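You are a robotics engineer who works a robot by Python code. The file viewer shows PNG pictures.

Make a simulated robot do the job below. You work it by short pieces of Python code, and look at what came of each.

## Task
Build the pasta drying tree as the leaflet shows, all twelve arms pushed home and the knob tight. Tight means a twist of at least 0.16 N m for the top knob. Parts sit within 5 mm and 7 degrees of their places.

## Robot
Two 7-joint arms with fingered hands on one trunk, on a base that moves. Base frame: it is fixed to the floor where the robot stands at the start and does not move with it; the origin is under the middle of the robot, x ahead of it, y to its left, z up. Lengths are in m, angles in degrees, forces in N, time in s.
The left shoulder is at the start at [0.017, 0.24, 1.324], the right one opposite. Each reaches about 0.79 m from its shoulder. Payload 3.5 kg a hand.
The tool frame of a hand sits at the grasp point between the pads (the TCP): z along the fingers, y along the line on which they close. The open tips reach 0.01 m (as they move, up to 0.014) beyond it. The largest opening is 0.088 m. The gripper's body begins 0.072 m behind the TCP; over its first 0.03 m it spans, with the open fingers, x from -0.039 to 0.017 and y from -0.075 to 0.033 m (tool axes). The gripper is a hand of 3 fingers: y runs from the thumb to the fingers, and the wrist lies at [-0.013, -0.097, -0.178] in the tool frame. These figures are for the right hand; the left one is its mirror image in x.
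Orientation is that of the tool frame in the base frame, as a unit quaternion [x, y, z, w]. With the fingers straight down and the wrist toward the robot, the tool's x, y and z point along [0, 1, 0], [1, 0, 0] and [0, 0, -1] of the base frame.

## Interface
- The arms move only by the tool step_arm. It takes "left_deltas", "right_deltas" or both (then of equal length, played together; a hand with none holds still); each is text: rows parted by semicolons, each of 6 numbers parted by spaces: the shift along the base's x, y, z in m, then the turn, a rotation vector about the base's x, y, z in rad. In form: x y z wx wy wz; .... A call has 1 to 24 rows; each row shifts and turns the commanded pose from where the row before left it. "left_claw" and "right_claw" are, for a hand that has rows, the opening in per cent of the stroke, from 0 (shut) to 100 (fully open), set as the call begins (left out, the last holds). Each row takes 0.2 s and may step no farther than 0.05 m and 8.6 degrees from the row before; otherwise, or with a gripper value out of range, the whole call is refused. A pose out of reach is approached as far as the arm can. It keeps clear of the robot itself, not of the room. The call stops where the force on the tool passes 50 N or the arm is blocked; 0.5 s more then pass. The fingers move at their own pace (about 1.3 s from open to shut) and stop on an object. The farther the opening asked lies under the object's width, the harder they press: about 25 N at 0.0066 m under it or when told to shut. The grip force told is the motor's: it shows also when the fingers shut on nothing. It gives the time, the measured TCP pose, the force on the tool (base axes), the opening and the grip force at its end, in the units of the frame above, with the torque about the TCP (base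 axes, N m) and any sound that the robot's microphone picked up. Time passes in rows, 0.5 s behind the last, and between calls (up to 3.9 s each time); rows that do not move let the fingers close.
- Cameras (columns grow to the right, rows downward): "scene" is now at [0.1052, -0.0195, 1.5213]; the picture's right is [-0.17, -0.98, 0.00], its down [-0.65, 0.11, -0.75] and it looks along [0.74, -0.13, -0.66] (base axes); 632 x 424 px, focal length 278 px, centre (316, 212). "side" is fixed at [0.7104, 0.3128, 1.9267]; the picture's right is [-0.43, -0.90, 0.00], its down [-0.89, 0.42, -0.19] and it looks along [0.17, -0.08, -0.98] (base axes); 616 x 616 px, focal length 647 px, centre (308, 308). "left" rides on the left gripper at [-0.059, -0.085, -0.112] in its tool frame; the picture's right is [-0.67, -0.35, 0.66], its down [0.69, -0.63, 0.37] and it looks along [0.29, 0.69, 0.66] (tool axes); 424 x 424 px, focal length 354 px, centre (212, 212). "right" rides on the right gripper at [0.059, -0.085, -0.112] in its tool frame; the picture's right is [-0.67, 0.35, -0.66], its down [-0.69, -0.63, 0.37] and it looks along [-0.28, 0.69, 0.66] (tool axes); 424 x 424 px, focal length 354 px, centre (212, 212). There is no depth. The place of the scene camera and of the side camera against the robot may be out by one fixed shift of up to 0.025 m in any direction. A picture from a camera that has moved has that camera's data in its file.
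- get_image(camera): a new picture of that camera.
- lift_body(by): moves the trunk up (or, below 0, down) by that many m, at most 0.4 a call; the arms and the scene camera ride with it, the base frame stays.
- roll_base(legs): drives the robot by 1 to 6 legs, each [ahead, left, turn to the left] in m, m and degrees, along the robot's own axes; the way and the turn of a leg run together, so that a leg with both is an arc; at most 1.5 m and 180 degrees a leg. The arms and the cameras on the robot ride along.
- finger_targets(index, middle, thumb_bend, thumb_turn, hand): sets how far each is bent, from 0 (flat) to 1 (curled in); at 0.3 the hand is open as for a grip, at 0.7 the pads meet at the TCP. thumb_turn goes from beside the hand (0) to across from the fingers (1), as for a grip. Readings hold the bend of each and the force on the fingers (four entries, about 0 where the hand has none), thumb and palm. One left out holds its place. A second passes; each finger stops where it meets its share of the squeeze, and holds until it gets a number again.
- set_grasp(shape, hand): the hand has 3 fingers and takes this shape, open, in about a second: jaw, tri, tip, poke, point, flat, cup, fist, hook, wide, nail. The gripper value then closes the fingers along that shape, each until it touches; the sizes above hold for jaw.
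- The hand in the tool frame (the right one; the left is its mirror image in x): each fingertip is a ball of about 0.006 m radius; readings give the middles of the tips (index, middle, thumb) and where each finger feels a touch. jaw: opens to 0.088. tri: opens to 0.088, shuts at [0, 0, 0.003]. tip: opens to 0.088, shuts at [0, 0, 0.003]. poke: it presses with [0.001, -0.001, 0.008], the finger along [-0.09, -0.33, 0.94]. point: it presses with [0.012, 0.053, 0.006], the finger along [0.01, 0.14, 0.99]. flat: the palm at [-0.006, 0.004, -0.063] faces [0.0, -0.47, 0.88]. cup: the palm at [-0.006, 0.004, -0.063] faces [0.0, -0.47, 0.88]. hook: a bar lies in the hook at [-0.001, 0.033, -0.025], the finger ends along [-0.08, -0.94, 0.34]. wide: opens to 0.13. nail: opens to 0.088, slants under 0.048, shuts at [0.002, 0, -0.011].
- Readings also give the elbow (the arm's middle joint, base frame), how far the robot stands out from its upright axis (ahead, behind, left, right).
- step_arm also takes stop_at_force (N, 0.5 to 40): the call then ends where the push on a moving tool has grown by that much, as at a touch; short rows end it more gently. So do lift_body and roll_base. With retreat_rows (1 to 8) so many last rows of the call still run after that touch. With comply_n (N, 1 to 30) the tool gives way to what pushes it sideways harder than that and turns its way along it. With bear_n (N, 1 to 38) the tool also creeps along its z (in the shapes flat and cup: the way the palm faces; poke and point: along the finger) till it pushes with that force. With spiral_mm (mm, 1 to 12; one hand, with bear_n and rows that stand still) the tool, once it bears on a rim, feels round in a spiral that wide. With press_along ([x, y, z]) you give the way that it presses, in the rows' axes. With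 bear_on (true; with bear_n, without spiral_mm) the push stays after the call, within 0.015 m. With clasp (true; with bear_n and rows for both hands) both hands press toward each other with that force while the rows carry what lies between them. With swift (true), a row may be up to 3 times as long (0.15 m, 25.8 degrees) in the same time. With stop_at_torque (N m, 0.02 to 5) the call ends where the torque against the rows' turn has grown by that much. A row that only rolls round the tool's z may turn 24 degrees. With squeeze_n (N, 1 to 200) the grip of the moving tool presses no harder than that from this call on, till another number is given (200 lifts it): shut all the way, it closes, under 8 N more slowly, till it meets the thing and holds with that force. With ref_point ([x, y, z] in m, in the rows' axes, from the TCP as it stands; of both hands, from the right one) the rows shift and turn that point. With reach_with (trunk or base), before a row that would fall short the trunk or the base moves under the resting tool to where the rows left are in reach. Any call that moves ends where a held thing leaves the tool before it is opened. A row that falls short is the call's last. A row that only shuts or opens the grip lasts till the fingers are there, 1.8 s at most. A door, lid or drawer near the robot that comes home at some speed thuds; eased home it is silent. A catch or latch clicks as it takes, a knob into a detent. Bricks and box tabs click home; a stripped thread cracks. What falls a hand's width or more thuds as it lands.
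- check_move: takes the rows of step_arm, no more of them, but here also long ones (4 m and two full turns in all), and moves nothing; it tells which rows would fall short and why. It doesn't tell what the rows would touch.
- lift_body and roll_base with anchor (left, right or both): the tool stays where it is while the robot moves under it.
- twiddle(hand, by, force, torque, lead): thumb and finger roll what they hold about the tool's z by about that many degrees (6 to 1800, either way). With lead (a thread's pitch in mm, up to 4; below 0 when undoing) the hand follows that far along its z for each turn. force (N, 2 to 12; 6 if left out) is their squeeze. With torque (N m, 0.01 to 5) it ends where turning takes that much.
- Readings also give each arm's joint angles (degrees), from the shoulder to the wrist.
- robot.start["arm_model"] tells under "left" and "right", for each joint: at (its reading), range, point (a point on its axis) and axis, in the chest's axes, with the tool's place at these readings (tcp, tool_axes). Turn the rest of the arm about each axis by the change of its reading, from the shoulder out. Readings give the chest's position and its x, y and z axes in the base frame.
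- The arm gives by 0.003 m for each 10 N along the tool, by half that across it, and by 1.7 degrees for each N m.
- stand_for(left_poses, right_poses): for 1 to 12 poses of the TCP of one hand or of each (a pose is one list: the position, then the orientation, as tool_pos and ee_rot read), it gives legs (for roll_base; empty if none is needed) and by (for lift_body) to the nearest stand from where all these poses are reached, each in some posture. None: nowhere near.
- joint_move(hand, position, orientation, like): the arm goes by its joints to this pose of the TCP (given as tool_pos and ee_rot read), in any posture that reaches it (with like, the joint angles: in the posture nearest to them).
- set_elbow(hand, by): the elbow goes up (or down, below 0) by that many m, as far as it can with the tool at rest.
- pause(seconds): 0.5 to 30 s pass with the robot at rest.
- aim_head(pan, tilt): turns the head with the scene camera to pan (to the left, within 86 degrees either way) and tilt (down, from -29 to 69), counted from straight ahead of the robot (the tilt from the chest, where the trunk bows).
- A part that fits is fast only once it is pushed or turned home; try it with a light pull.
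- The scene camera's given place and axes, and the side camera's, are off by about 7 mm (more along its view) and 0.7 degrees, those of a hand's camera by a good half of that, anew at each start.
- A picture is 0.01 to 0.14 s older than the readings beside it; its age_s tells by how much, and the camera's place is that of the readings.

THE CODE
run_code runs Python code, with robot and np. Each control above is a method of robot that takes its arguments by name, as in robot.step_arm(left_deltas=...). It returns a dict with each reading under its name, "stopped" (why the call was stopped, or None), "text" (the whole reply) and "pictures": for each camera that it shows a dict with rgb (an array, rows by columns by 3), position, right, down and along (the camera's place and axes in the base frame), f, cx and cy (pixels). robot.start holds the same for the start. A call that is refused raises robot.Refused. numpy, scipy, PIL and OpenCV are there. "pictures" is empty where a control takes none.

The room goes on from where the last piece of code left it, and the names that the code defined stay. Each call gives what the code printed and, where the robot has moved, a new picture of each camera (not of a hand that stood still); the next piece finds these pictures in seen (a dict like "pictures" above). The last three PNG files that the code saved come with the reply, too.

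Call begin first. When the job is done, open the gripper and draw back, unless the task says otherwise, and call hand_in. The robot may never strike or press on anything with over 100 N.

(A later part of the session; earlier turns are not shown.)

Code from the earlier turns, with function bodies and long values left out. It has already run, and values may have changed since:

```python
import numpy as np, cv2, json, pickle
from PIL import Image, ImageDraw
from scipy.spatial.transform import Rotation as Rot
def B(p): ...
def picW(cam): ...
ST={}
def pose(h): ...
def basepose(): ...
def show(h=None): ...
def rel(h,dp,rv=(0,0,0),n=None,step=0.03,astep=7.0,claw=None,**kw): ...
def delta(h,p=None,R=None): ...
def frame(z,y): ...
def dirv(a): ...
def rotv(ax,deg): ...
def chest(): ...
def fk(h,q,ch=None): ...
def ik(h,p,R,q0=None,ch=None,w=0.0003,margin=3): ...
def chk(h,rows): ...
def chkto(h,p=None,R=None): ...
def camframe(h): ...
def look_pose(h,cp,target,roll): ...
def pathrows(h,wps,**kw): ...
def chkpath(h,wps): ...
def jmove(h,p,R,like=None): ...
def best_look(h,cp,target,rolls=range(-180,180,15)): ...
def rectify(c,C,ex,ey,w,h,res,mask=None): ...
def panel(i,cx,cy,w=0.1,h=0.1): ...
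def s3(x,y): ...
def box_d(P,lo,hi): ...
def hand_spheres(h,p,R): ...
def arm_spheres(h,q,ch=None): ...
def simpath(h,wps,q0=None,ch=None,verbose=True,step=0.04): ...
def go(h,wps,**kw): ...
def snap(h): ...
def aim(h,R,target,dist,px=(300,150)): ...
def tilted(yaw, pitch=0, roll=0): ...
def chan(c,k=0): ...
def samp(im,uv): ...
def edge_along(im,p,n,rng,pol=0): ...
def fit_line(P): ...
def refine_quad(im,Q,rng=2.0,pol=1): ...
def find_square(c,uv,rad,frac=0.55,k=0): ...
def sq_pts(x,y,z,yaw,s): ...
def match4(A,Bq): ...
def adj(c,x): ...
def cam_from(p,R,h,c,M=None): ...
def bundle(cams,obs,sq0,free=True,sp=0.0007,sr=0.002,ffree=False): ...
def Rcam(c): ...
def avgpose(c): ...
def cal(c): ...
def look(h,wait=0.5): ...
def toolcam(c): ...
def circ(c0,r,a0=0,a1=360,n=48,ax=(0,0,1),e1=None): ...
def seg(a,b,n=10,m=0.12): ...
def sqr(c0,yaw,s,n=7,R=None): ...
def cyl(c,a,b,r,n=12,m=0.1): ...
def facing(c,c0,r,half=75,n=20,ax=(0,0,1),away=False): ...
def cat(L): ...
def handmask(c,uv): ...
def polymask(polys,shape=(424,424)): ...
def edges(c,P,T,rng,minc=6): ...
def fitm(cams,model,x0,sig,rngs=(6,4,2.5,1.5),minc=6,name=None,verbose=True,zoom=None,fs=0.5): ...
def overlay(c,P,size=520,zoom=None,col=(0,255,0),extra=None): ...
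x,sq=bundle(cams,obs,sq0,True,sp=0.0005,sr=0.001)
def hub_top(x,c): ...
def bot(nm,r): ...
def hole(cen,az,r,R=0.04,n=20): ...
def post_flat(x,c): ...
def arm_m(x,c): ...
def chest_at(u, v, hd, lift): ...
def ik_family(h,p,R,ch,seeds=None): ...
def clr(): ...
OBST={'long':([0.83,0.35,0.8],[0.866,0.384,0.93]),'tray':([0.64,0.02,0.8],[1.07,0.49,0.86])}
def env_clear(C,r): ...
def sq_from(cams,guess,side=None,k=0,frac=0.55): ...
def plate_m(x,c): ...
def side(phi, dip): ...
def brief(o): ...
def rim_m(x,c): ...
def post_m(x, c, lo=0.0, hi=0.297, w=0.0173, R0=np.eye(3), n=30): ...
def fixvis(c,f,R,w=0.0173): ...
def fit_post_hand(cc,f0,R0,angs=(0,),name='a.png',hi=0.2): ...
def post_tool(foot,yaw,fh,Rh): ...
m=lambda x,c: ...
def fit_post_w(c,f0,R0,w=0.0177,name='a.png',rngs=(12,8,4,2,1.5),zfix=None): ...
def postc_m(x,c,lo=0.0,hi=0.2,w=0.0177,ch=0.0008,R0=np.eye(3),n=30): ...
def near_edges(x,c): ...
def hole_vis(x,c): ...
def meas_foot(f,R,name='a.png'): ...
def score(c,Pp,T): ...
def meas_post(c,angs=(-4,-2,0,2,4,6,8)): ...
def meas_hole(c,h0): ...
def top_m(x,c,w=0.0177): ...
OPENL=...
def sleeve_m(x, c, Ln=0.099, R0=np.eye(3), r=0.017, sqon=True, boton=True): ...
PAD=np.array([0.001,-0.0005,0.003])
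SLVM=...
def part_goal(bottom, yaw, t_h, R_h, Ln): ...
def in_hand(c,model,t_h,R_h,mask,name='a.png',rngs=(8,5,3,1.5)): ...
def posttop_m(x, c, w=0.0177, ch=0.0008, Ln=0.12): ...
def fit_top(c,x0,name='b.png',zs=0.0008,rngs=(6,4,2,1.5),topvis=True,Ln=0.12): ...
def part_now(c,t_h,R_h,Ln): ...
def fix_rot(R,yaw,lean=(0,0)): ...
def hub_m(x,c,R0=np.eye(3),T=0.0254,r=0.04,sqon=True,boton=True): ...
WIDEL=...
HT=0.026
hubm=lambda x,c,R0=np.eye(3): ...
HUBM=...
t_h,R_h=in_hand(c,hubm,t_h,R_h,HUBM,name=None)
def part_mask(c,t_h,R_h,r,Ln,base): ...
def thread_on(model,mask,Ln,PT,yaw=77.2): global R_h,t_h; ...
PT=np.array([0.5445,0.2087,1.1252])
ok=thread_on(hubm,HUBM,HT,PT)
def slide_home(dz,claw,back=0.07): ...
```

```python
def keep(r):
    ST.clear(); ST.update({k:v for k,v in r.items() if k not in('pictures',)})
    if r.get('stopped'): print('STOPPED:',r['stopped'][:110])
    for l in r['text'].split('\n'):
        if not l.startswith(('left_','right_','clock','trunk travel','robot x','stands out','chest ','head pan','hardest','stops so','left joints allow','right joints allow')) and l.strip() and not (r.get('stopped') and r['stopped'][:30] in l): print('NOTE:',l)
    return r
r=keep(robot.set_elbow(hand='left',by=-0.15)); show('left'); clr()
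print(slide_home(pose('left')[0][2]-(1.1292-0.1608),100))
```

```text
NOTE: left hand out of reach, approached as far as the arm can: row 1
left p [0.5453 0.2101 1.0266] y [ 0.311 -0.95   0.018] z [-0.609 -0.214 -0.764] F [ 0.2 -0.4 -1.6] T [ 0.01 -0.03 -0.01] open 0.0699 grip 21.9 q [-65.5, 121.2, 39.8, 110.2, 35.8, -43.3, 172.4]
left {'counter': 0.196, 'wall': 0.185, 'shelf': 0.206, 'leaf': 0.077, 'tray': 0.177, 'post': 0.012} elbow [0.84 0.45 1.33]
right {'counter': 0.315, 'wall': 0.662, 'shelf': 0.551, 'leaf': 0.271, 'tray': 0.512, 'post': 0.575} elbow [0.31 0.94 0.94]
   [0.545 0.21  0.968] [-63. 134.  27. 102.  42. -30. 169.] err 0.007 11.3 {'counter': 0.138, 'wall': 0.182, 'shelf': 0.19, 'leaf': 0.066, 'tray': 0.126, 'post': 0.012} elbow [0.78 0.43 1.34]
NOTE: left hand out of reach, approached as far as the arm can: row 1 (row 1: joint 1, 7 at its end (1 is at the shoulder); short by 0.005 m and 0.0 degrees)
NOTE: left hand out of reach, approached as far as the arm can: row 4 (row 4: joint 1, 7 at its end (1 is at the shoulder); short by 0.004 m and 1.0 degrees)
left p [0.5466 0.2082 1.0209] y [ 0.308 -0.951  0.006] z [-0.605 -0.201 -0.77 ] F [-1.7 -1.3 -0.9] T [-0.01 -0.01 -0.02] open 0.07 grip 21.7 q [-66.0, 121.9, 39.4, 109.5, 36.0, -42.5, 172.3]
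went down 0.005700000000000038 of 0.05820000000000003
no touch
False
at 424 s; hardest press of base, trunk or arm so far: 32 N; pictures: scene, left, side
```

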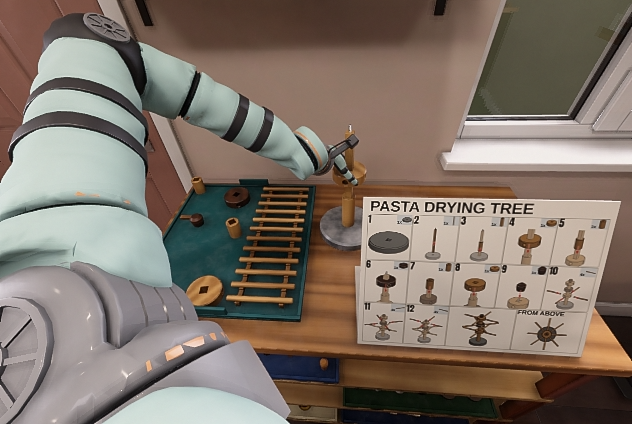

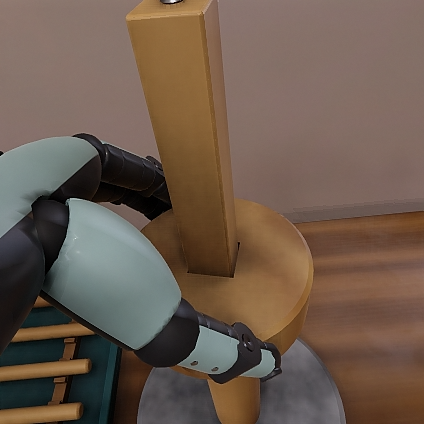

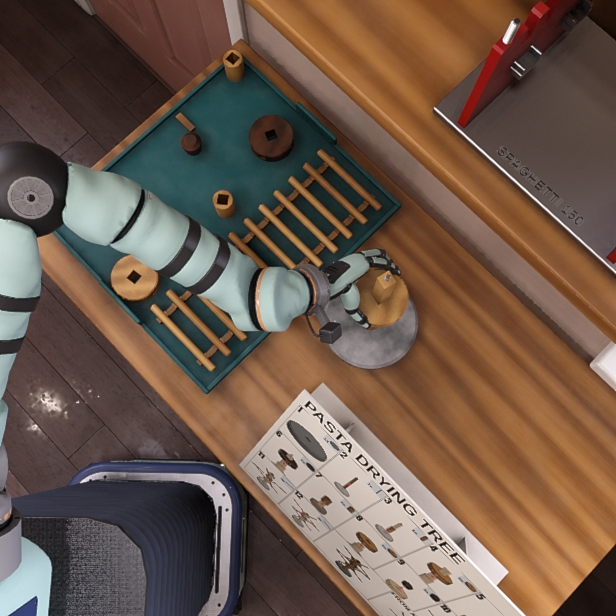

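```python
def family(h,p,R,q0,ch=None,direction=-1,n=14,dq=8):
    # follow the self motion, beyond limits too
    q=np.array(q0,float); out=[]
    def res(q):
        pp,RR,_=fk(h,q,ch); return np.r_[(pp-p)*5,Rot.from_matrix(RR@R.T).as_rotvec()]
    def jac(q): 
        r0=res(q); return np.stack([(res(q+np.eye(7)[i]*0.01)-r0)/0.01 for i in range(7)],1)
    prev=None
    for k in range(n):
        for it in range(8): q=q-np.linalg.pinv(jac(q))@res(q)
        out.append((q.copy(),fk(h,q,ch)[2][3]))
        nv=np.linalg.svd(jac(q))[2][-1]
        if prev is None:
            if (fk(h,q+nv,ch)[2][3][2]-out[-1][1][2])*direction<0: nv=-nv
        elif nv@prev<0: nv=-nv
        prev=nv; q=q+nv*dq
    return out
Rk=frame([-0.616,-0.221,-0.756],[0.319,-0.948,0.017])
for z in (0.968,1.03,1.08,1.12):
    print(z)
    for q,e in family('left',np.array([0.545,0.2087,z]),Rk,ST['left_joint angles'],n=9,dq=25): print('   ',q.round(0),e.round(2))
```

```text
0.968
    [-79. 131.  41. 104.  19. -44. 195.] [0.8  0.43 1.31]
    [-93. 127.  58. 104.  22. -45. 186.] [0.82 0.43 1.29]
    [-108.  125.   76.  103.   24.  -46.  179.] [0.83 0.44 1.28]
    [-124.  125.   94.  103.   25.  -47.  173.] [0.84 0.44 1.26]
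    [-140.  126.  113.  104.   26.  -48.  167.] [0.85 0.44 1.25]
    [-155.  128.  131.  104.   27.  -49.  160.] [0.86 0.45 1.23]
    [-168.  134.  148.  105.   30.  -52.  150.] [0.87 0.46 1.2 ]
    [-177.  142.  164.  105.   32.  -55.  138.] [0.88 0.48 1.16]
    [-180.  155.  177.  106.   35.  -60.  123.] [0.87 0.51 1.1 ]
1.03
    [-66. 122.  40. 110.  36. -44. 174.] [0.84 0.45 1.33]
    [-82. 120.  58. 109.  37. -45. 169.] [0.85 0.45 1.31]
    [-99. 119.  76. 109.  38. -47. 165.] [0.85 0.45 1.3 ]
    [-115.  118.   94.  108.   38.  -48.  162.] [0.86 0.45 1.3 ]
    [-132.  119.  112.  109.   38.  -49.  159.] [0.86 0.45 1.29]
    [-149.  120.  130.  109.   39.  -51.  156.] [0.87 0.45 1.27]
    [-164.  124.  148.  110.   40.  -54.  150.] [0.88 0.46 1.25]
    [-175.  131.  165.  111.   42.  -58.  142.] [0.88 0.47 1.21]
    [-180.  143.  178.  111.   45.  -65.  130.] [0.88 0.48 1.16]
1.08
    [-55. 116.  39. 112.  51. -47. 157.] [0.86 0.46 1.33]
    [-72. 115.  57. 111.  51. -48. 156.] [0.87 0.46 1.32]
    [-89. 114.  75. 111.  51. -49. 154.] [0.87 0.46 1.32]
    [-107.  114.   93.  111.   50.  -50.  153.] [0.87 0.46 1.31]
    [-124.  114.  111.  111.   50.  -51.  152.] [0.87 0.46 1.31]
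    [-141.  115.  129.  112.   49.  -52.  151.] [0.88 0.46 1.3 ]
    [-158.  117.  147.  112.   49.  -54.  149.] [0.88 0.46 1.29]
    [-173.  121.  164.  113.   51.  -57.  144.] [0.88 0.46 1.27]
    [-179.  130.  177.  114.   53.  -64.  136.] [0.89 0.47 1.23]
1.12
    [-45. 112.  39. 113.  63. -52. 147.] [0.88 0.47 1.33]
    [-63. 112.  56. 112.  62. -53. 146.] [0.88 0.47 1.32]
    [-81. 112.  74. 111.  61. -53. 146.] [0.88 0.47 1.32]
    [-98. 112.  92. 111.  60. -53. 146.] [0.88 0.47 1.32]
    [-116.  112.  109.  111.   59.  -54.  145.] [0.88 0.47 1.32]
    [-134.  112.  127.  112.   58.  -54.  145.] [0.88 0.47 1.32]
    [-151.  112.  144.  113.   58.  -54.  145.] [0.88 0.47 1.32]
    [-169.  113.  162.  114.   58.  -56.  144.] [0.88 0.47 1.31]
    [-178.  116.  173.  115.   58.  -58.  142.] [0.89 0.47 1.3 ]
at 424 s; hardest press of base, trunk or arm so far: 32 N; pictures: none, as the robot has not moved
```

```python
b=basepose(); q0=ST['left_joint angles']
print(chest()[0],chest_at(b[0],b[1],b[2],-0.08)[0])
for lift,z in ((-0.08,1.04),(-0.11,1.0),(-0.14,0.968),(-0.17,0.968),(-0.2,0.968)):
    print(lift,z,ik('left',np.array([0.545,0.2087,z]),Rk,q0,chest_at(b[0],b[1],b[2],lift),margin=0.5))
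for z in (0.968,1.03,1.12):
    print(z)
    for q,e in family('left',np.array([0.545,0.2087,z]),Rk,[-30,112,10,112,60,-45,160],n=8,dq=25): print('   ',q.round(0),e.round(2))
```

```text
[0.5657 0.8929 1.2225] [0.5638 0.8928 1.2233]
-0.08 1.04 (array([-63.794 , 120.0917,  40.1166, 110.4421,  38.1413, -43.9497, 170.5209]), np.float64(2.0797129636231485e-06), np.float64(0.0029322835396924265))
-0.11 1.0 (array([-65.5   , 118.9325,  41.9523, 111.1758,  36.2201, -44.3665, 171.5   ]), np.float64(0.00016348686831088927), np.float64(0.3312690075317476))
-0.14 0.968 (array([-62.8094, 115.8563,  41.6491, 113.5579,  35.6407, -45.9372, 171.0951]), np.float64(3.2851560895529357e-06), np.float64(0.0012252637271517707))
-0.17 0.968 (array([-59.9894, 107.6277,  49.4098, 117.4436,  46.1996, -50.1266, 158.008 ]), np.float64(1.2341703209077224e-05), np.float64(0.01616232794388875))
-0.2 0.968 (array([-59.8199, 101.4204,  59.0455, 120.3812,  55.7059, -54.7108, 148.6983]), np.float64(1.7805598375751915e-05), np.float64(0.026417624857526602))
0.968
    [-60. 160.  -1. 106.   1. -45. 249.] [0.66 0.44 1.36]
    [-61. 149.   9. 106.   7. -43. 230.] [0.71 0.43 1.35]
    [-66. 140.  21. 105.  13. -43. 213.] [0.75 0.43 1.34]
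    [-75. 132.  35. 105.  18. -43. 199.] [0.79 0.43 1.32]
    [-88. 128.  52. 104.  21. -44. 188.] [0.81 0.43 1.3 ]
    [-103.  126.   70.  103.   23.  -45.  181.] [0.83 0.43 1.28]
    [-119.  125.   88.  103.   24.  -46.  175.] [0.84 0.44 1.27]
    [-135.  125.  107.  103.   25.  -47.  169.] [0.85 0.44 1.25]
1.03
    [-44. 139.   6. 111.  20. -37. 204.] [0.77 0.45 1.38]
    [-49. 130.  17. 111.  29. -40. 188.] [0.8  0.45 1.36]
    [-59. 124.  32. 110.  34. -43. 177.] [0.83 0.45 1.34]
    [-74. 120.  50. 109.  37. -45. 171.] [0.84 0.45 1.32]
    [-91. 119.  68. 109.  38. -46. 167.] [0.85 0.45 1.31]
    [-108.  118.   86.  108.   38.  -47.  164.] [0.86 0.45 1.3 ]
    [-125.  119.  104.  109.   38.  -49.  161.] [0.86 0.45 1.29]
    [-141.  120.  122.  109.   38.  -50.  158.] [0.87 0.45 1.28]
1.12
    [-18. 115.  10. 114.  62. -50. 149.] [0.87 0.47 1.34]
    [-34. 112.  27. 113.  63. -52. 147.] [0.88 0.47 1.33]
    [-52. 112.  45. 112.  62. -52. 147.] [0.88 0.47 1.32]
    [-69. 112.  63. 112.  62. -53. 146.] [0.88 0.47 1.32]
    [-87. 112.  80. 111.  61. -53. 146.] [0.88 0.47 1.32]
    [-105.  112.   98.  111.   60.  -53.  146.] [0.88 0.47 1.32]
    [-122.  112.  115.  112.   59.  -54.  145.] [0.88 0.47 1.32]
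    [-140.  112.  133.  112.   58.  -54.  145.] [0.88 0.47 1.32]
at 424 s; hardest press of base, trunk or arm so far: 32 N; pictures: none, as the robot has not moved
```

```python
r=rel('left',[-0.001,0.001,0.012],delta('left',None,Rk)[1],n=4); show('left')
r=keep(robot.lift_body(by=-0.1,anchor='left',stop_at_force=6)); show(); clr()
print(chkto('left',pose('left')[0]-[0,0,0.07]))
```

```text
left p [0.5453 0.2104 1.0342] y [ 0.317 -0.948  0.019] z [-0.614 -0.22  -0.758] F [ 0.1  0.1 -1.2] T [-0.   -0.01  0.01] open 0.0706 grip 23.0 q [-64.2, 120.3, 39.8, 111.0, 37.2, -44.5, 171.8]
left p [0.547  0.2101 1.034 ] y [ 0.317 -0.948  0.019] z [-0.614 -0.22  -0.758] F [-0.2 -0.  -0.6] T [-0.02  0.02 -0.01] open 0.0707 grip 23.9 q [-47.9, 99.6, 56.0, 119.9, 68.5, -62.4, 139.8]
right p [0.0465 0.6538 1.0617] y [-0.303 -0.31   0.901] z [-0.643 -0.632 -0.433] F [-1.   0.5  0.3] T [ 0.03 -0.02  0.03] open 0.0877 grip 0.0 q [21.6, -4.7, 1.7, 138.2, 8.4, -54.7, 12.3]
base [   0.5591    0.8881 -135.1   ] trunk [-0.198, 0.257] t 432.4
left {'counter': 0.202, 'wall': 0.186, 'shelf': 0.227, 'leaf': 0.08, 'tray': 0.182, 'post': 0.011} elbow [0.89 0.47 1.19]
right {'counter': 0.226, 'wall': 0.662, 'shelf': 0.589, 'leaf': 0.221, 'tray': 0.496, 'post': 0.576} elbow [0.3  0.93 0.82]
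every row is in reach
left fingertips at the last pose, as now bent (base frame): [[0.864, 0.114, 0.965], [0.873, 0.119, 0.955], [0.818, 0.183, 0.961]]
at 432 s; hardest press of base, trunk or arm so far: 32 N; pictures: scene, right, left, side
```

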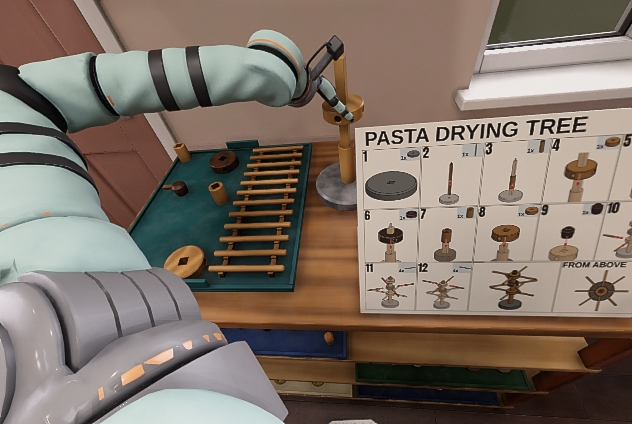

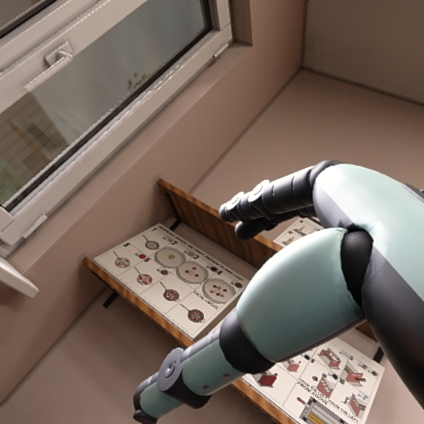

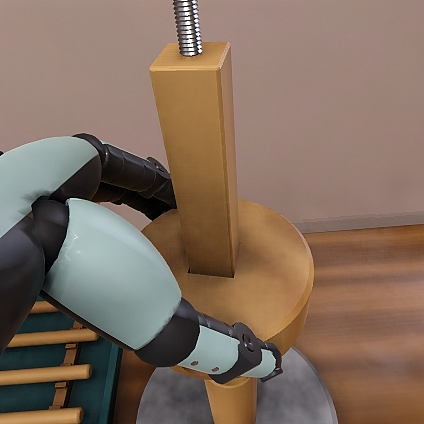

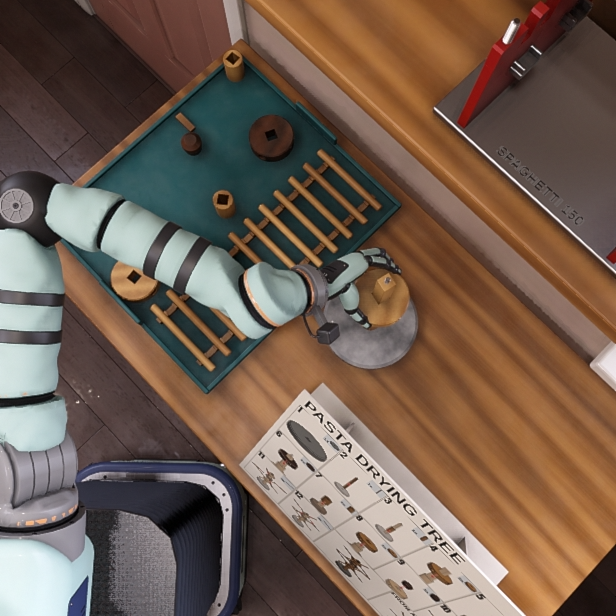

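```python
r=rel('left',[-0.0015,-0.001,0],n=1)
r=keep(robot.set_elbow(hand='left',by=-0.06))
print(slide_home(pose('left')[0][2]-(1.1292-0.1608),100)); clr()
```

```text
[0.543 0.208 0.968] [-11.  86.  17. 122.  58. -69. 138.] err 0.000 0.0 {'counter': 0.135, 'wall': 0.182, 'shelf': 0.284, 'leaf': 0.046, 'tray': 0.124, 'post': 0.012} elbow [0.9  0.45 1.1 ]
STOPPED: stopped in row 8 (left hand): the force on the tool changed by as much as was asked; the commanded pose now li
left p [0.5442 0.209  0.964 ] y [ 0.317 -0.948  0.019] z [-0.614 -0.22  -0.758] F [0.9 0.1 1.3] T [0.02 0.06 0.03] open 0.0705 grip 23.5 q [-11.9, 88.1, 16.8, 121.5, 57.2, -67.0, 139.6]
went down 0.07010000000000005 of 0.06570000000000009
left p [0.5885 0.224  1.0161] y [ 0.317 -0.948  0.019] z [-0.614 -0.22  -0.758] F [-0.3 -0.9 -0.3] T [-0.01 -0.01  0.01] open 0.0809 grip 0.1 q [-25.0, 80.3, 42.2, 125.6, 70.8, -74.8, 127.8]
True
left {'counter': 0.185, 'wall': 0.198, 'shelf': 0.249, 'leaf': 0.079, 'tray': 0.153, 'post': 0.039} elbow [0.93 0.49 1.09]
right {'counter': 0.223, 'wall': 0.659, 'shelf': 0.588, 'leaf': 0.218, 'tray': 0.495, 'post': 0.574} elbow [0.31 0.93 0.82]
at 449 s; hardest press of base, trunk or arm so far: 32 N; pictures: scene, left, side
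```

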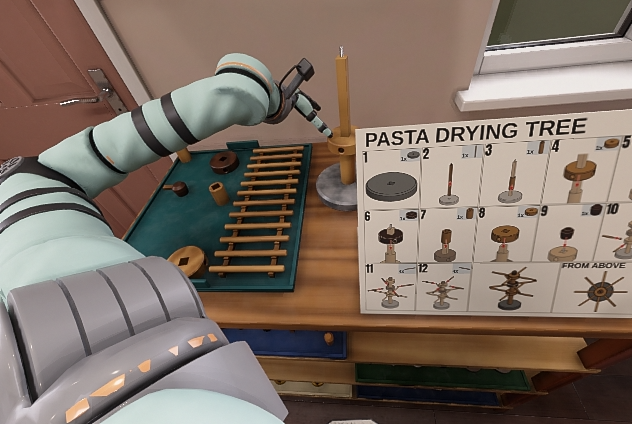

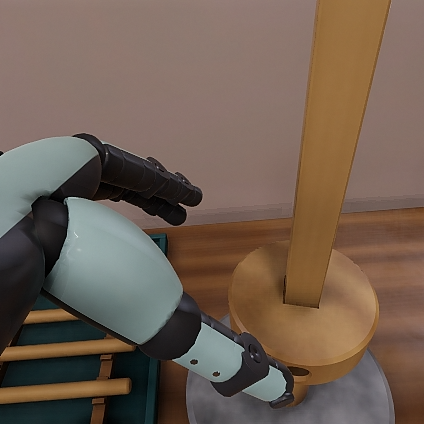

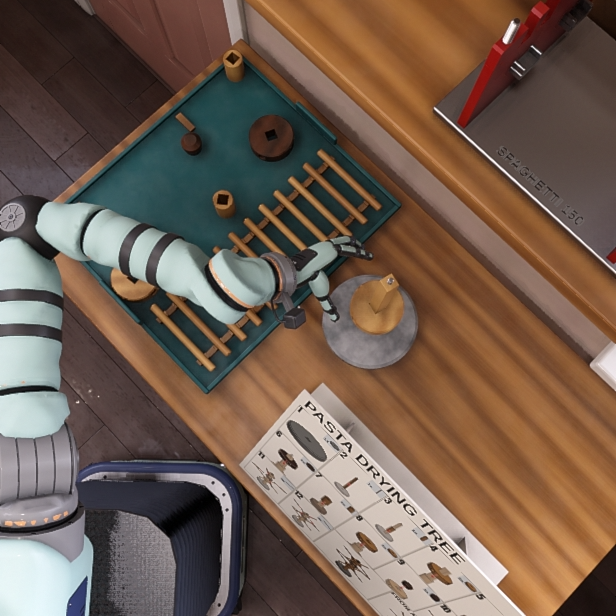

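```python
OBST['post']=([0.50,0.165,0.8],[0.59,0.252,1.14])
r=go('left',[([0.68,0.25,1.03],None)])
r=keep(robot.lift_body(by=0.1,anchor='left'))
sp=sq['sleeveB'][:3]; PHI=48; DP=38; Rg=side(PHI,DP); pg=np.r_[sp[:2],0.856]
wps=[([0.82,0.27,0.98],side(35,42)),(pg-Rg[:,2]*0.06,Rg)]
simpath('left',wps+[(pg,Rg),(pg+[0,0,0.12],Rg),([0.68,0.22,1.18],side(-3,DP)),(PT+[0,0,0.05],side(-3,DP)),(PT+[0,0,-0.125],side(-3,DP))])
r=go('left',wps,claw=70); show('left'); clr()
c=look('left'); c['mask']=OPENL
R0=rotv([0,0,1],sq['sleeveB'][3])
xs=fitm([c],lambda x,c: sleeve_m(x,c,R0=R0,Ln=x[6]),np.r_[sp,0,0,0,0.0495],[.004,.004,.002,1e-5,1e-5,.03,.002],rngs=(10,6,3,1.5),name='a.png')
```

```text
[0.82 0.27 0.98] [-41.  38.  44. 119.  53. -50.  95.] err 0.000 0.0 {'counter': 0.145, 'wall': 0.235, 'shelf': 0.279, 'leaf': 0.183, 'tray': 0.111, 'post': 0.123} elbow [0.97 0.7  1.06]
   [0.893 0.282 0.893] [-37.  23.  43. 107.  40. -35.  89.] err 0.000 0.0 {'counter': 0.057, 'wall': 0.261, 'shelf': 0.359, 'leaf': 0.287, 'tray': 0.023, 'post': 0.238} elbow [0.93 0.74 1.01]
   [0.861 0.246 0.856] [-27.  22.  41.  99.  33. -34.  88.] err 0.000 0.0 {'counter': 0.02, 'wall': 0.236, 'shelf': 0.421, 'leaf': 0.292, 'tray': -0.014, 'post': 0.233} elbow [0.9  0.71 0.98]
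   [0.861 0.246 0.976] [-32.  30.  49. 115.  45. -56. 100.] err 0.000 0.0 {'counter': 0.06, 'wall': 0.236, 'shelf': 0.312, 'leaf': 0.284, 'tray': 0.026, 'post': 0.233} elbow [0.94 0.7  1.02]
   [0.68 0.22 1.18] [-27.  72.  53. 102. 113. -65.  68.] err 0.000 0.0 {'counter': 0.174, 'wall': 0.186, 'shelf': 0.111, 'leaf': 0.21, 'tray': 0.14, 'post': 0.09} elbow [0.96 0.54 1.16]
   [0.544 0.209 1.175] [-10.  89.  24. 105.  94. -46.  88.] err 0.000 0.0 {'counter': 0.298, 'wall': 0.175, 'shelf': 0.107, 'leaf': 0.144, 'tray': 0.265, 'post': 0.025} elbow [0.92 0.48 1.23]
   [0.544 0.209 1.   ] [ -5.  69.   4. 101.  72. -33.  80.] err 0.000 0.0 {'counter': 0.164, 'wall': 0.175, 'shelf': 0.141, 'leaf': 0.093, 'tray': 0.156, 'post': -0.022} elbow [0.91 0.49 1.11]
left p [0.8906 0.2806 0.8952] y [ 0.742 -0.67   0.004] z [-0.527 -0.587 -0.615] F [ 0.2 -0.1  0.3] T [0.   0.   0.01] open 0.0614 grip 0.0 q [-36.8, 22.8, 44.0, 107.4, 41.0, -35.9, 87.9]
left {'counter': 0.06, 'wall': 0.27, 'shelf': 0.4, 'leaf': 0.316, 'tray': 0.026, 'post': 0.271} elbow [0.92 0.74 1.02]
right {'counter': 0.313, 'wall': 0.66, 'shelf': 0.55, 'leaf': 0.269, 'tray': 0.504, 'post': 0.529} elbow [0.31 0.94 0.94]
fit [ 0.8606  0.2453  0.8765 -0.     -0.      0.002   0.0496] sd [0.0001 0.0004 0.0004 0.     0.     0.014  0.0006] n 64 med|r| 0.11 inl 1.00
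at 459 s; hardest press of base, trunk or arm so far: 32 N; pictures: scene, right, left, side, a.png
```

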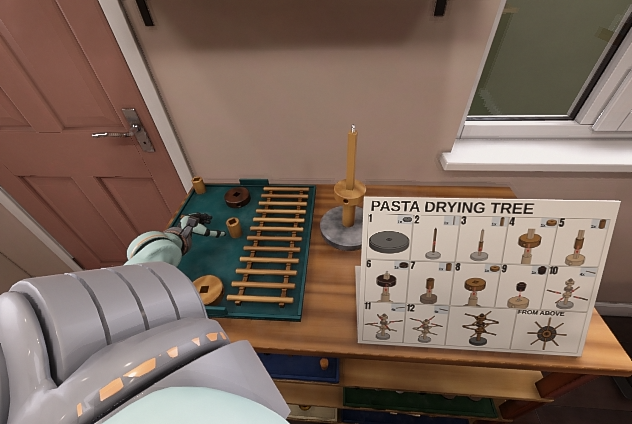

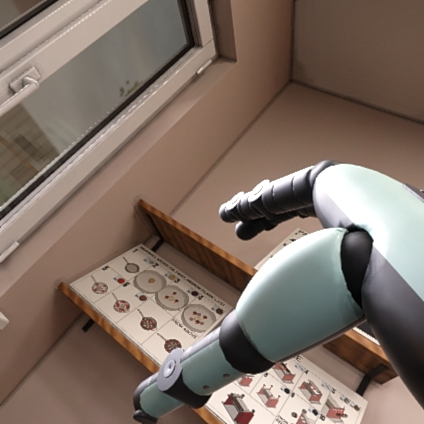

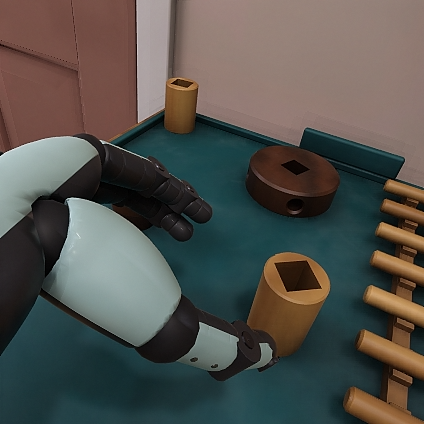

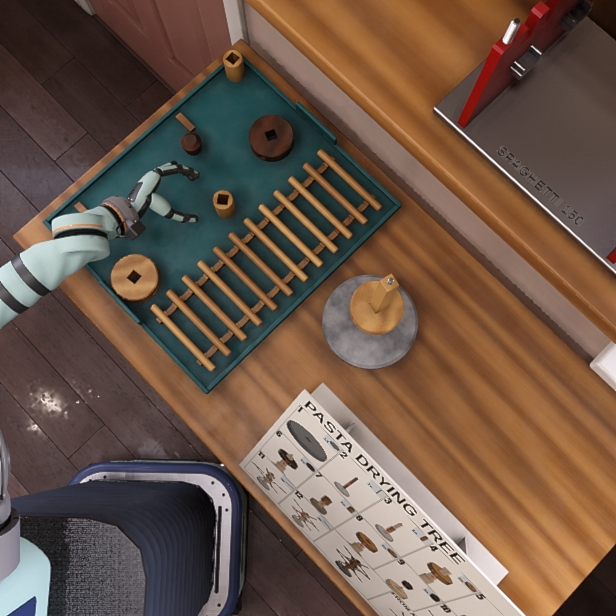

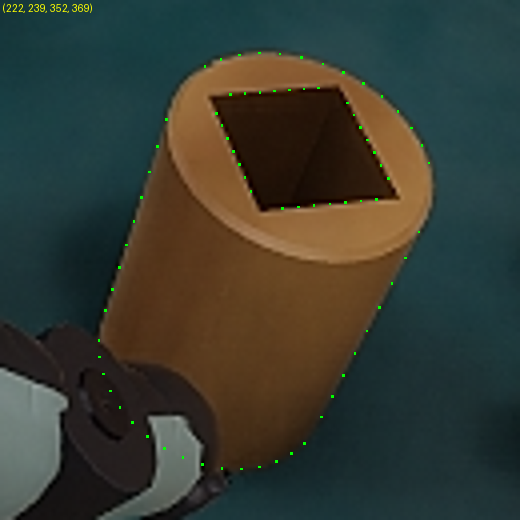

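```python
LS=0.0496; slvm=lambda x,c,R0=np.eye(3): sleeve_m(x,c,R0=R0,Ln=LS)
d=np.r_[xs[:2]+[0.0002,0.0006],0.857]-(c['tp']+c['tR']@PAD)
r=rel('left',d,n=8,stop_at_force=3,claw=62); show('left')
assert not r['stopped']
r=rel('left',[0,0,0],n=5,claw=27); show('left'); print(ST['left_finger forces'],ST.get('left_touch'))
assert ST['left_grasp_force']>6
c=look('left',0); t_h=c['tR'].T@(xs[:3]-c['tp']); R_h=c['tR'].T@R0
r=rel('left',[0,0,0.03],n=4); r=rel('left',[0,0,0.09],n=4)
c=look('left'); t_h,R_h=in_hand(c,slvm,t_h,R_h,SLVM,rngs=(12,6,3,1.5))
Rn=side(-3,DP)@R_h; print('yaw then',np.degrees(np.arctan2(Rn[1,0],Rn[0,0]))%90)
r=go('left',[([0.78,0.24,1.08],side(25,DP)),([0.68,0.22,1.17],side(-3,DP))],step=0.025)
p,R=part_goal(PT+[0.05,-0.003,0.028],77.2,t_h,R_h,LS); r=go('left',[(p,R)],step=0.02); show('left')
c=look('left'); t_h,R_h=in_hand(c,slvm,t_h,R_h,SLVM)
c['mask']=part_mask(c,t_h,R_h,0.017,LS,SLVM)
xt=fit_top(c,np.r_[PT,77.2,0,0],zs=0.0008,rngs=(8,5,3,1.5))
```

```text
left p [0.8637 0.246  0.8597] y [ 0.742 -0.67   0.004] z [-0.527 -0.587 -0.615] F [ 0.3 -0.4 -0.5] T [-0.01  0.01  0.  ] open 0.0553 grip 0.1 q [-27.6, 22.6, 40.9, 99.4, 34.0, -34.2, 87.3]
left p [0.8637 0.2458 0.8597] y [ 0.742 -0.67   0.004] z [-0.527 -0.587 -0.615] F [-0.1 -0.2 -0.1] T [ 0.01 -0.01  0.04] open 0.0281 grip 15.6 q [-27.5, 22.6, 40.9, 99.4, 34.0, -34.2, 87.3]
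[5.2, 2.3, 0.0, 0.0, 7.3, 0.0] [[-0.0051, 0.0148, 0.0031], [0.0073, 0.0144, 0.0038], [0.0002, -0.0188, 0.0017]]
fit [-0.0156 -0.0003 -0.0093  0.0296 -0.0405  0.0142] sd [0.0002 0.0003 0.0003 0.0102 0.0051 0.0086] n 52 med|r| 0.14 inl 1.00
yaw then 75.65457545539775
left p [0.5968 0.2051 1.1849] y [-0.023 -1.     0.011] z [-0.761  0.01  -0.648] F [ 0.   0.1 -0.4] T [ 0.03 -0.01 -0.01] open 0.0269 grip 10.5 q [-26.5, 87.0, 41.6, 103.9, 100.8, -50.3, 81.3]
fit [-0.0143  0.0002 -0.0094  0.0193 -0.0617  0.0351] sd [0.0002 0.0004 0.0004 0.0111 0.0064 0.0108] n 51 med|r| 0.24 inl 0.98
fit [ 0.546   0.2097  1.1269 77.2705 -0.0066 -0.0037] sd [0.0008 0.0006 0.0012 0.3168 0.0106 0.0088] n 63 med|r| 0.10 inl 0.92
at 472 s; hardest press of base, trunk or arm so far: 32 N; pictures: scene, left, side, a.png, b.png
```

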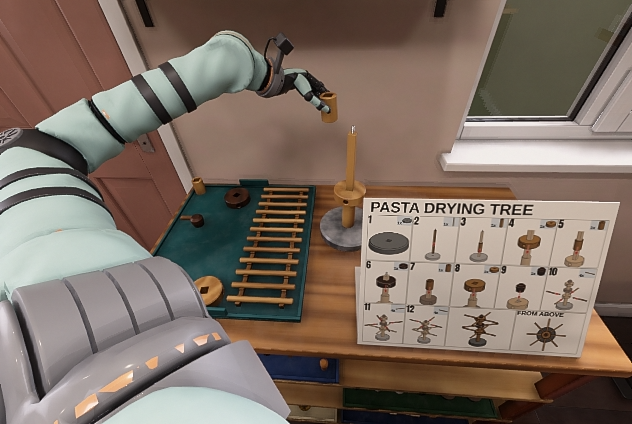

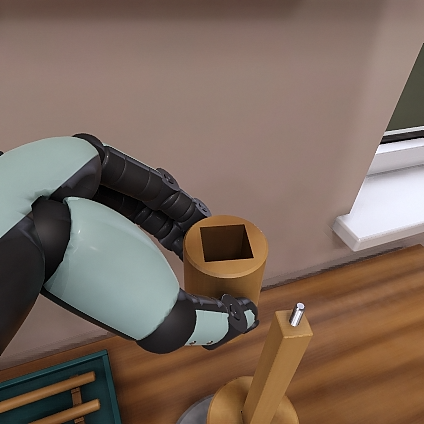

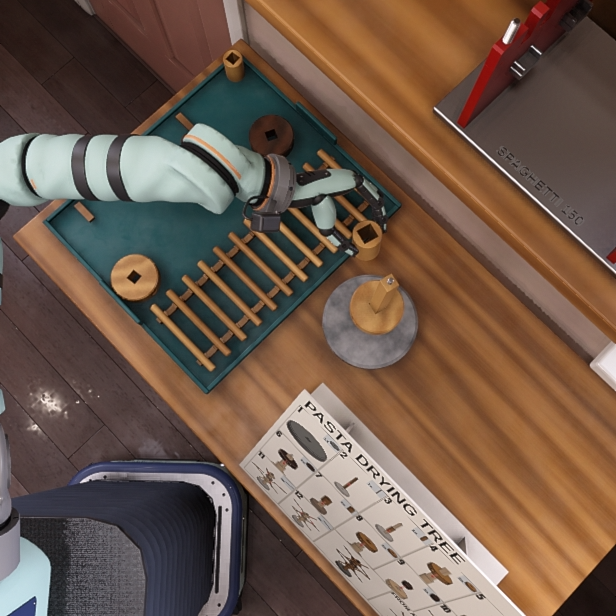

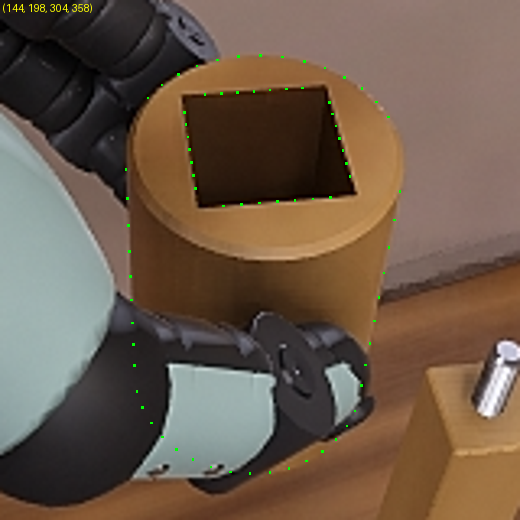

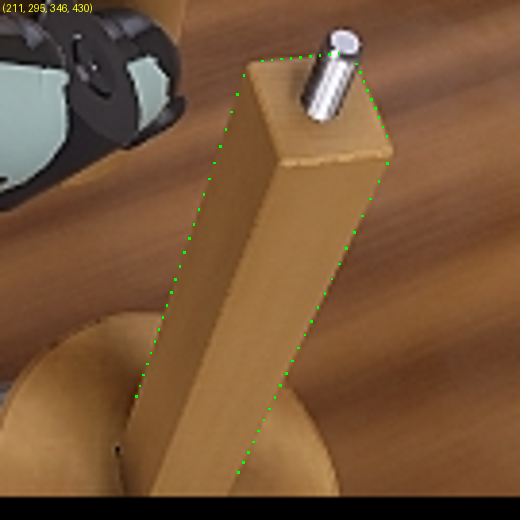

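```python
PT=np.array([0.5459,0.2099,1.1252])
ok=thread_on(slvm,SLVM,LS,PT); print(ok)
if ok:
    r=rel('left',[-0.001,-0.001,-0.02],n=4,stop_at_force=3)
    r=keep(robot.set_elbow(hand='left',by=-0.06)); show('left')
    c=look('left',0); b,Rp=part_now(c,t_h,R_h,LS); dz=b[2]-0.9745
    t=chkto('left',pose('left')[0]-[0,0,dz+0.005]); print(t)
    if 'short' not in t: print(slide_home(dz,70))
```

```text
fit [-0.0143  0.0002 -0.0094  0.0012 -0.0004  0.0015] sd [0.0002 0.0004 0.0004 0.0107 0.0064 0.0109] n 51 med|r| 0.24 inl 0.98
fit [-0.0142 -0.0001 -0.0098  0.0033 -0.02   -0.0001] sd [0.0002 0.0004 0.0004 0.0099 0.0063 0.0099] n 51 med|r| 0.17 inl 0.98
bottom [0.5457 0.2106 1.13  ] axis [ 0.027  -0.0043  0.9996] off [ 0.0002 -0.0007 -0.0048]
STOPPED: stopped in row 7 (left hand): the force on the tool changed by as much as was asked; the commanded pose now li
left p [0.55   0.2091 1.1549] y [ 0.017 -1.    -0.   ] z [-0.708 -0.012 -0.706] F [-0.5  0.1 -0.5] T [-0.01  0.01  0.04] open 0.0273 grip 12.3 q [-25.6, 99.1, 29.9, 107.1, 86.5, -42.1, 99.8]
fit [-0.0143 -0.0002 -0.01   -0.0034 -0.0033 -0.0025] sd [0.0002 0.0003 0.0004 0.0102 0.0061 0.0104] n 51 med|r| 0.19 inl 0.98
bottom [0.5468 0.2104 1.1227] axis [0.0045 0.0005 1.    ] rv [ 0.0277 -0.2564 -0.3591] [-0.03, -0.01, 0.61]
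False
at 480 s; hardest press of base, trunk or arm so far: 32 N; pictures: scene, left, side, a.png
```

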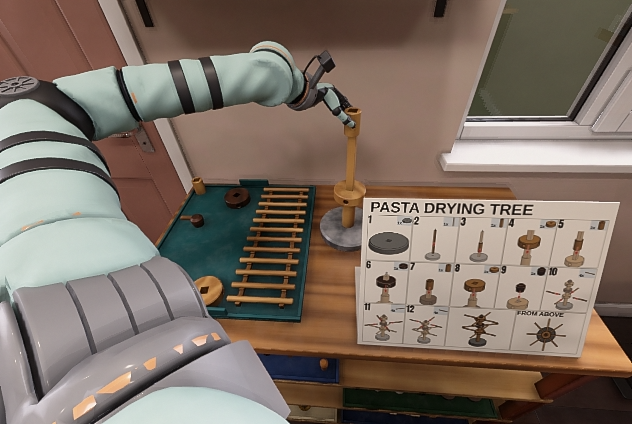

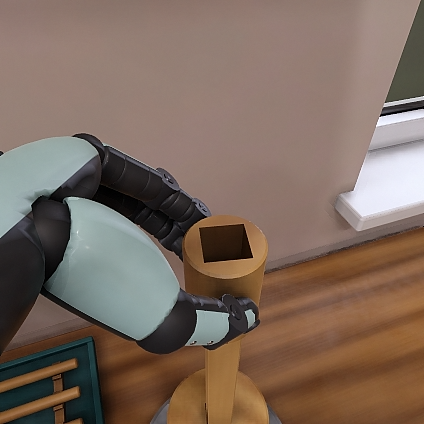

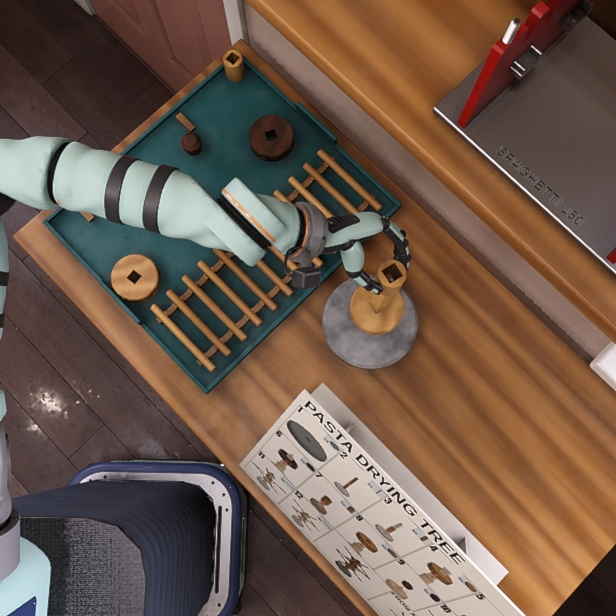

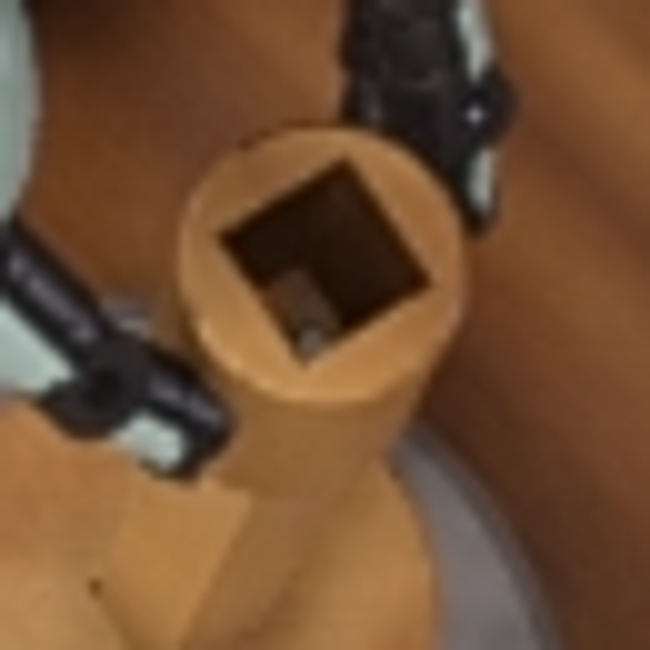

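```python
def retry_on(model,mask,Ln,offs):
    global t_h,R_h
    cur=np.zeros(2)
    for o in offs:
        o=np.array(o)*0.001
        r=rel('left',[0,0,0.0025],n=1); r=rel('left',np.r_[o-cur,0],n=1); cur=o
        r=rel('left',[0,0,-0.015],n=10,stop_at_force=1.5)
        c=look('left',0); t_h,R_h=in_hand(c,model,t_h,R_h,mask,name=None,rngs=(5,3,1.5)); b,Rp=part_now(c,t_h,R_h,Ln); print(o,'bottom',b,'axis',Rp[:,2])
        if b[2]<PT[2]-0.008: return True
    return False
ok=retry_on(slvm,SLVM,LS,[(-1.3,-0.4),(-1.3,0.9),(-1.3,-1.7),(-2.6,-0.4),(0,-1.5),(0,1.3)]); print(ok)
if ok:
    r=rel('left',[0,0,-0.02],n=4,stop_at_force=3)
    r=keep(robot.set_elbow(hand='left',by=-0.06)); show('left')
    c=look('left',0); b,Rp=part_now(c,t_h,R_h,LS); dz=b[2]-0.973
    t=chkto('left',pose('left')[0]-[0,0,dz+0.005]); print(t)
    if 'short' not in t: print(slide_home(dz,70))
```

```text
fit [-0.0143 -0.0003 -0.0101  0.0036 -0.0073  0.0038] sd [0.0002 0.0003 0.0004 0.0096 0.0056 0.0092] n 51 med|r| 0.18 inl 1.00
[-0.0013 -0.0004] bottom [0.5446 0.2106 1.1106] axis [ 0.0037 -0.0011  1.    ]
True
left p [0.5484 0.211  1.1231] y [ 0.016 -1.    -0.001] z [-0.702 -0.011 -0.712] F [ 0.1 -0.3  0.5] T [-0.02 -0.02  0.01] open 0.0273 grip 12.7 q [-10.2, 89.5, 17.3, 108.7, 80.7, -49.1, 100.1]
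every row is in reach
left fingertips at the last pose, as now bent (base frame): [[0.845, 0.132, 1.002], [0.855, 0.135, 0.992], [0.836, 0.171, 0.999]]
   [0.548 0.211 1.006] [ -5.  73.   3. 106.  62. -43.  97.] err 0.000 0.0 {'counter': 0.171, 'wall': 0.18, 'shelf': 0.189, 'leaf': 0.082, 'tray': 0.159, 'post': -0.022} elbow [0.91 0.49 1.13]
STOPPED: stopped in row 8 (left hand): the force on the tool changed by as much as was asked; the commanded pose now li
left p [0.5476 0.2099 1.0048] y [ 0.016 -1.    -0.001] z [-0.702 -0.011 -0.712] F [ 0.8 -0.3  0.4] T [-0.01 -0.03  0.02] open 0.0273 grip 12.6 q [-5.0, 74.8, 2.4, 106.0, 61.5, -41.9, 98.1]
went down 0.11830000000000007 of 0.11709833397948188
left p [0.5967 0.2115 1.0549] y [ 0.016 -1.    -0.001] z [-0.702 -0.011 -0.712] F [-0.7 -0.1  0.8] T [ 0.01 -0.    0.01] open 0.0618 grip 0.0 q [-23.0, 82.9, 20.2, 107.6, 75.7, -37.8, 90.1]
True
at 499 s; hardest press of base, trunk or arm so far: 32 N; pictures: scene, left, side
```

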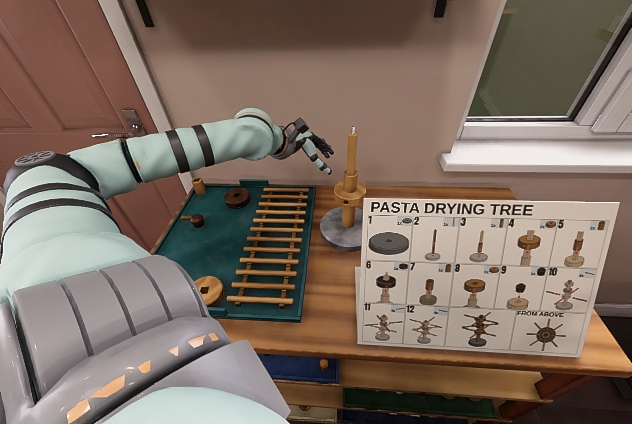

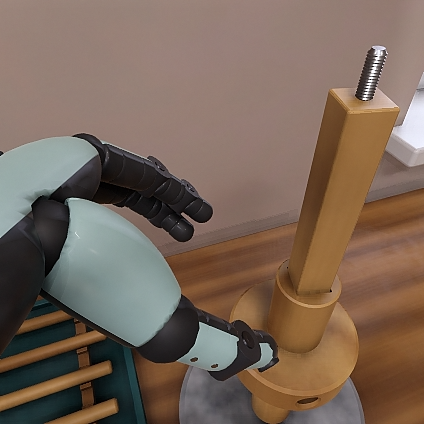

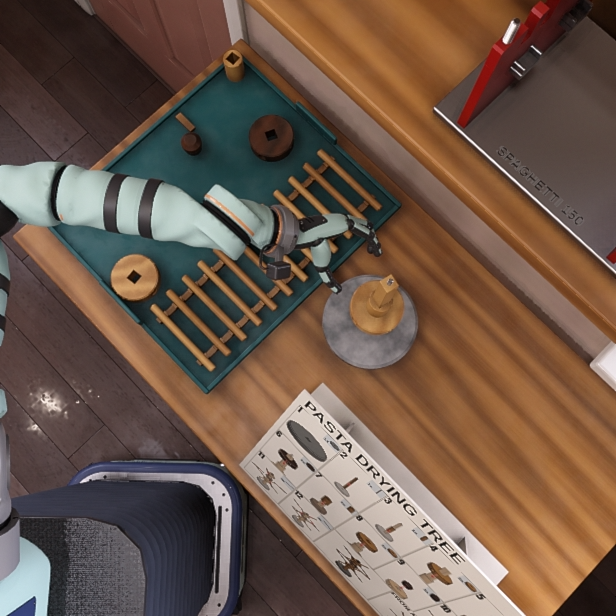

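```python
hp=sq['dark'][:3]; PHI=78; DP=50; Rg=side(PHI,DP); pg=np.r_[hp[:2],0.8455]
wps=[([0.70,0.21,1.04],side(10,47)),([0.84,0.18,0.98],side(55,50)),(pg+dirv(PHI)*0.025+[0,0,0.06],Rg)]
simpath('left',wps+[(pg,Rg),(pg+[0,0,0.12],Rg),([0.76,0.18,1.1],side(40,DP)),([0.68,0.22,1.17],side(0,DP)),(PT+[0,0,0.05],side(0,DP)),(PT+[0,0,-0.09],side(0,DP))])
r=go('left',wps,claw=100); show('left'); clr()
c=look('left'); c['mask']=WIDEL
R0=rotv([0,0,1],sq['dark'][3])
xs=fitm([c],lambda x,c: hubm(x,c,R0=R0),np.r_[hp,0,0,0],[.004,.004,.002,1e-5,1e-5,.03],rngs=(10,6,3,1.5),name='a.png',minc=4)
```

```text
[0.7  0.21 1.04] [-39.  73.  36. 107.  77. -40.  84.] err 0.000 0.0 {'counter': 0.205, 'wall': 0.181, 'shelf': 0.207, 'leaf': 0.162, 'tray': 0.171, 'post': 0.05} elbow [0.98 0.56 1.18]
   [0.84 0.18 0.98] [-29.  55.  35. 106.  43. -73. 130.] err 0.000 0.0 {'counter': 0.146, 'wall': 0.173, 'shelf': 0.238, 'leaf': 0.214, 'tray': 0.112, 'post': 0.132} elbow [0.96 0.59 1.09]
   [0.903 0.127 0.906] [-10.  52.  26.  80.  27. -76. 143.] err 0.000 0.0 {'counter': 0.071, 'wall': 0.138, 'shelf': 0.289, 'leaf': 0.26, 'tray': 0.037, 'post': 0.187} elbow [0.9  0.55 1.05]
   [0.898 0.102 0.846] [ -1.  50.  18.  63.  18. -63. 142.] err 0.000 0.0 {'counter': 0.011, 'wall': 0.113, 'shelf': 0.37, 'leaf': 0.276, 'tray': -0.016, 'post': 0.184} elbow [0.87 0.52 1.03]
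   [0.898 0.102 0.966] [ -6.  56.  29.  80.  33. -84. 139.] err 0.000 0.0 {'counter': 0.051, 'wall': 0.113, 'shelf': 0.251, 'leaf': 0.275, 'tray': 0.017, 'post': 0.184} elbow [0.9  0.52 1.06]
   [0.76 0.18 1.1 ] [-20.  63.  45. 112.  66. -89. 119.] err 0.000 0.0 {'counter': 0.158, 'wall': 0.123, 'shelf': 0.157, 'leaf': 0.245, 'tray': 0.124, 'post': 0.134} elbow [0.95 0.55 1.11]
   [0.68 0.22 1.17] [-14.  69.  51. 106. 102. -87.  80.] err 0.000 0.0 {'counter': 0.237, 'wall': 0.17, 'shelf': 0.105, 'leaf': 0.203, 'tray': 0.208, 'post': 0.088} elbow [0.94 0.51 1.14]
   [0.546 0.21  1.175] [  9.  80.  19. 107.  90. -78.  98.] err 0.000 0.0 {'counter': 0.271, 'wall': 0.178, 'shelf': 0.094, 'leaf': 0.143, 'tray': 0.237, 'post': 0.026} elbow [0.89 0.45 1.18]
   [0.546 0.21  1.035] [  2.  63.  13. 107.  70. -66.  90.] err 0.000 0.0 {'counter': 0.201, 'wall': 0.178, 'shelf': 0.126, 'leaf': 0.096, 'tray': 0.176, 'post': -0.022} elbow [0.88 0.49 1.09]
left p [0.9024 0.1255 0.9055] y [ 0.979 -0.204  0.002] z [-0.129 -0.629 -0.767] F [-0.1 -0.5  0.9] T [-0.03 -0.01  0.  ] open 0.0861 grip 0.1 q [-11.2, 53.4, 24.0, 80.4, 28.3, -76.4, 144.9]
left {'counter': 0.072, 'wall': 0.138, 'shelf': 0.314, 'leaf': 0.275, 'tray': 0.038, 'post': 0.19} elbow [0.91 0.55 1.05]
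right {'counter': 0.314, 'wall': 0.662, 'shelf': 0.552, 'leaf': 0.271, 'tray': 0.506, 'post': 0.53} elbow [0.31 0.94 0.94]
fit [ 0.8987  0.101   0.8537  0.      0.     -0.0016] sd [0.0001 0.0001 0.0003 0.     0.     0.0123] n 74 med|r| 0.17 inl 0.89
at 504 s; hardest press of base, trunk or arm so far: 32 N; pictures: scene, left, side, a.png
```

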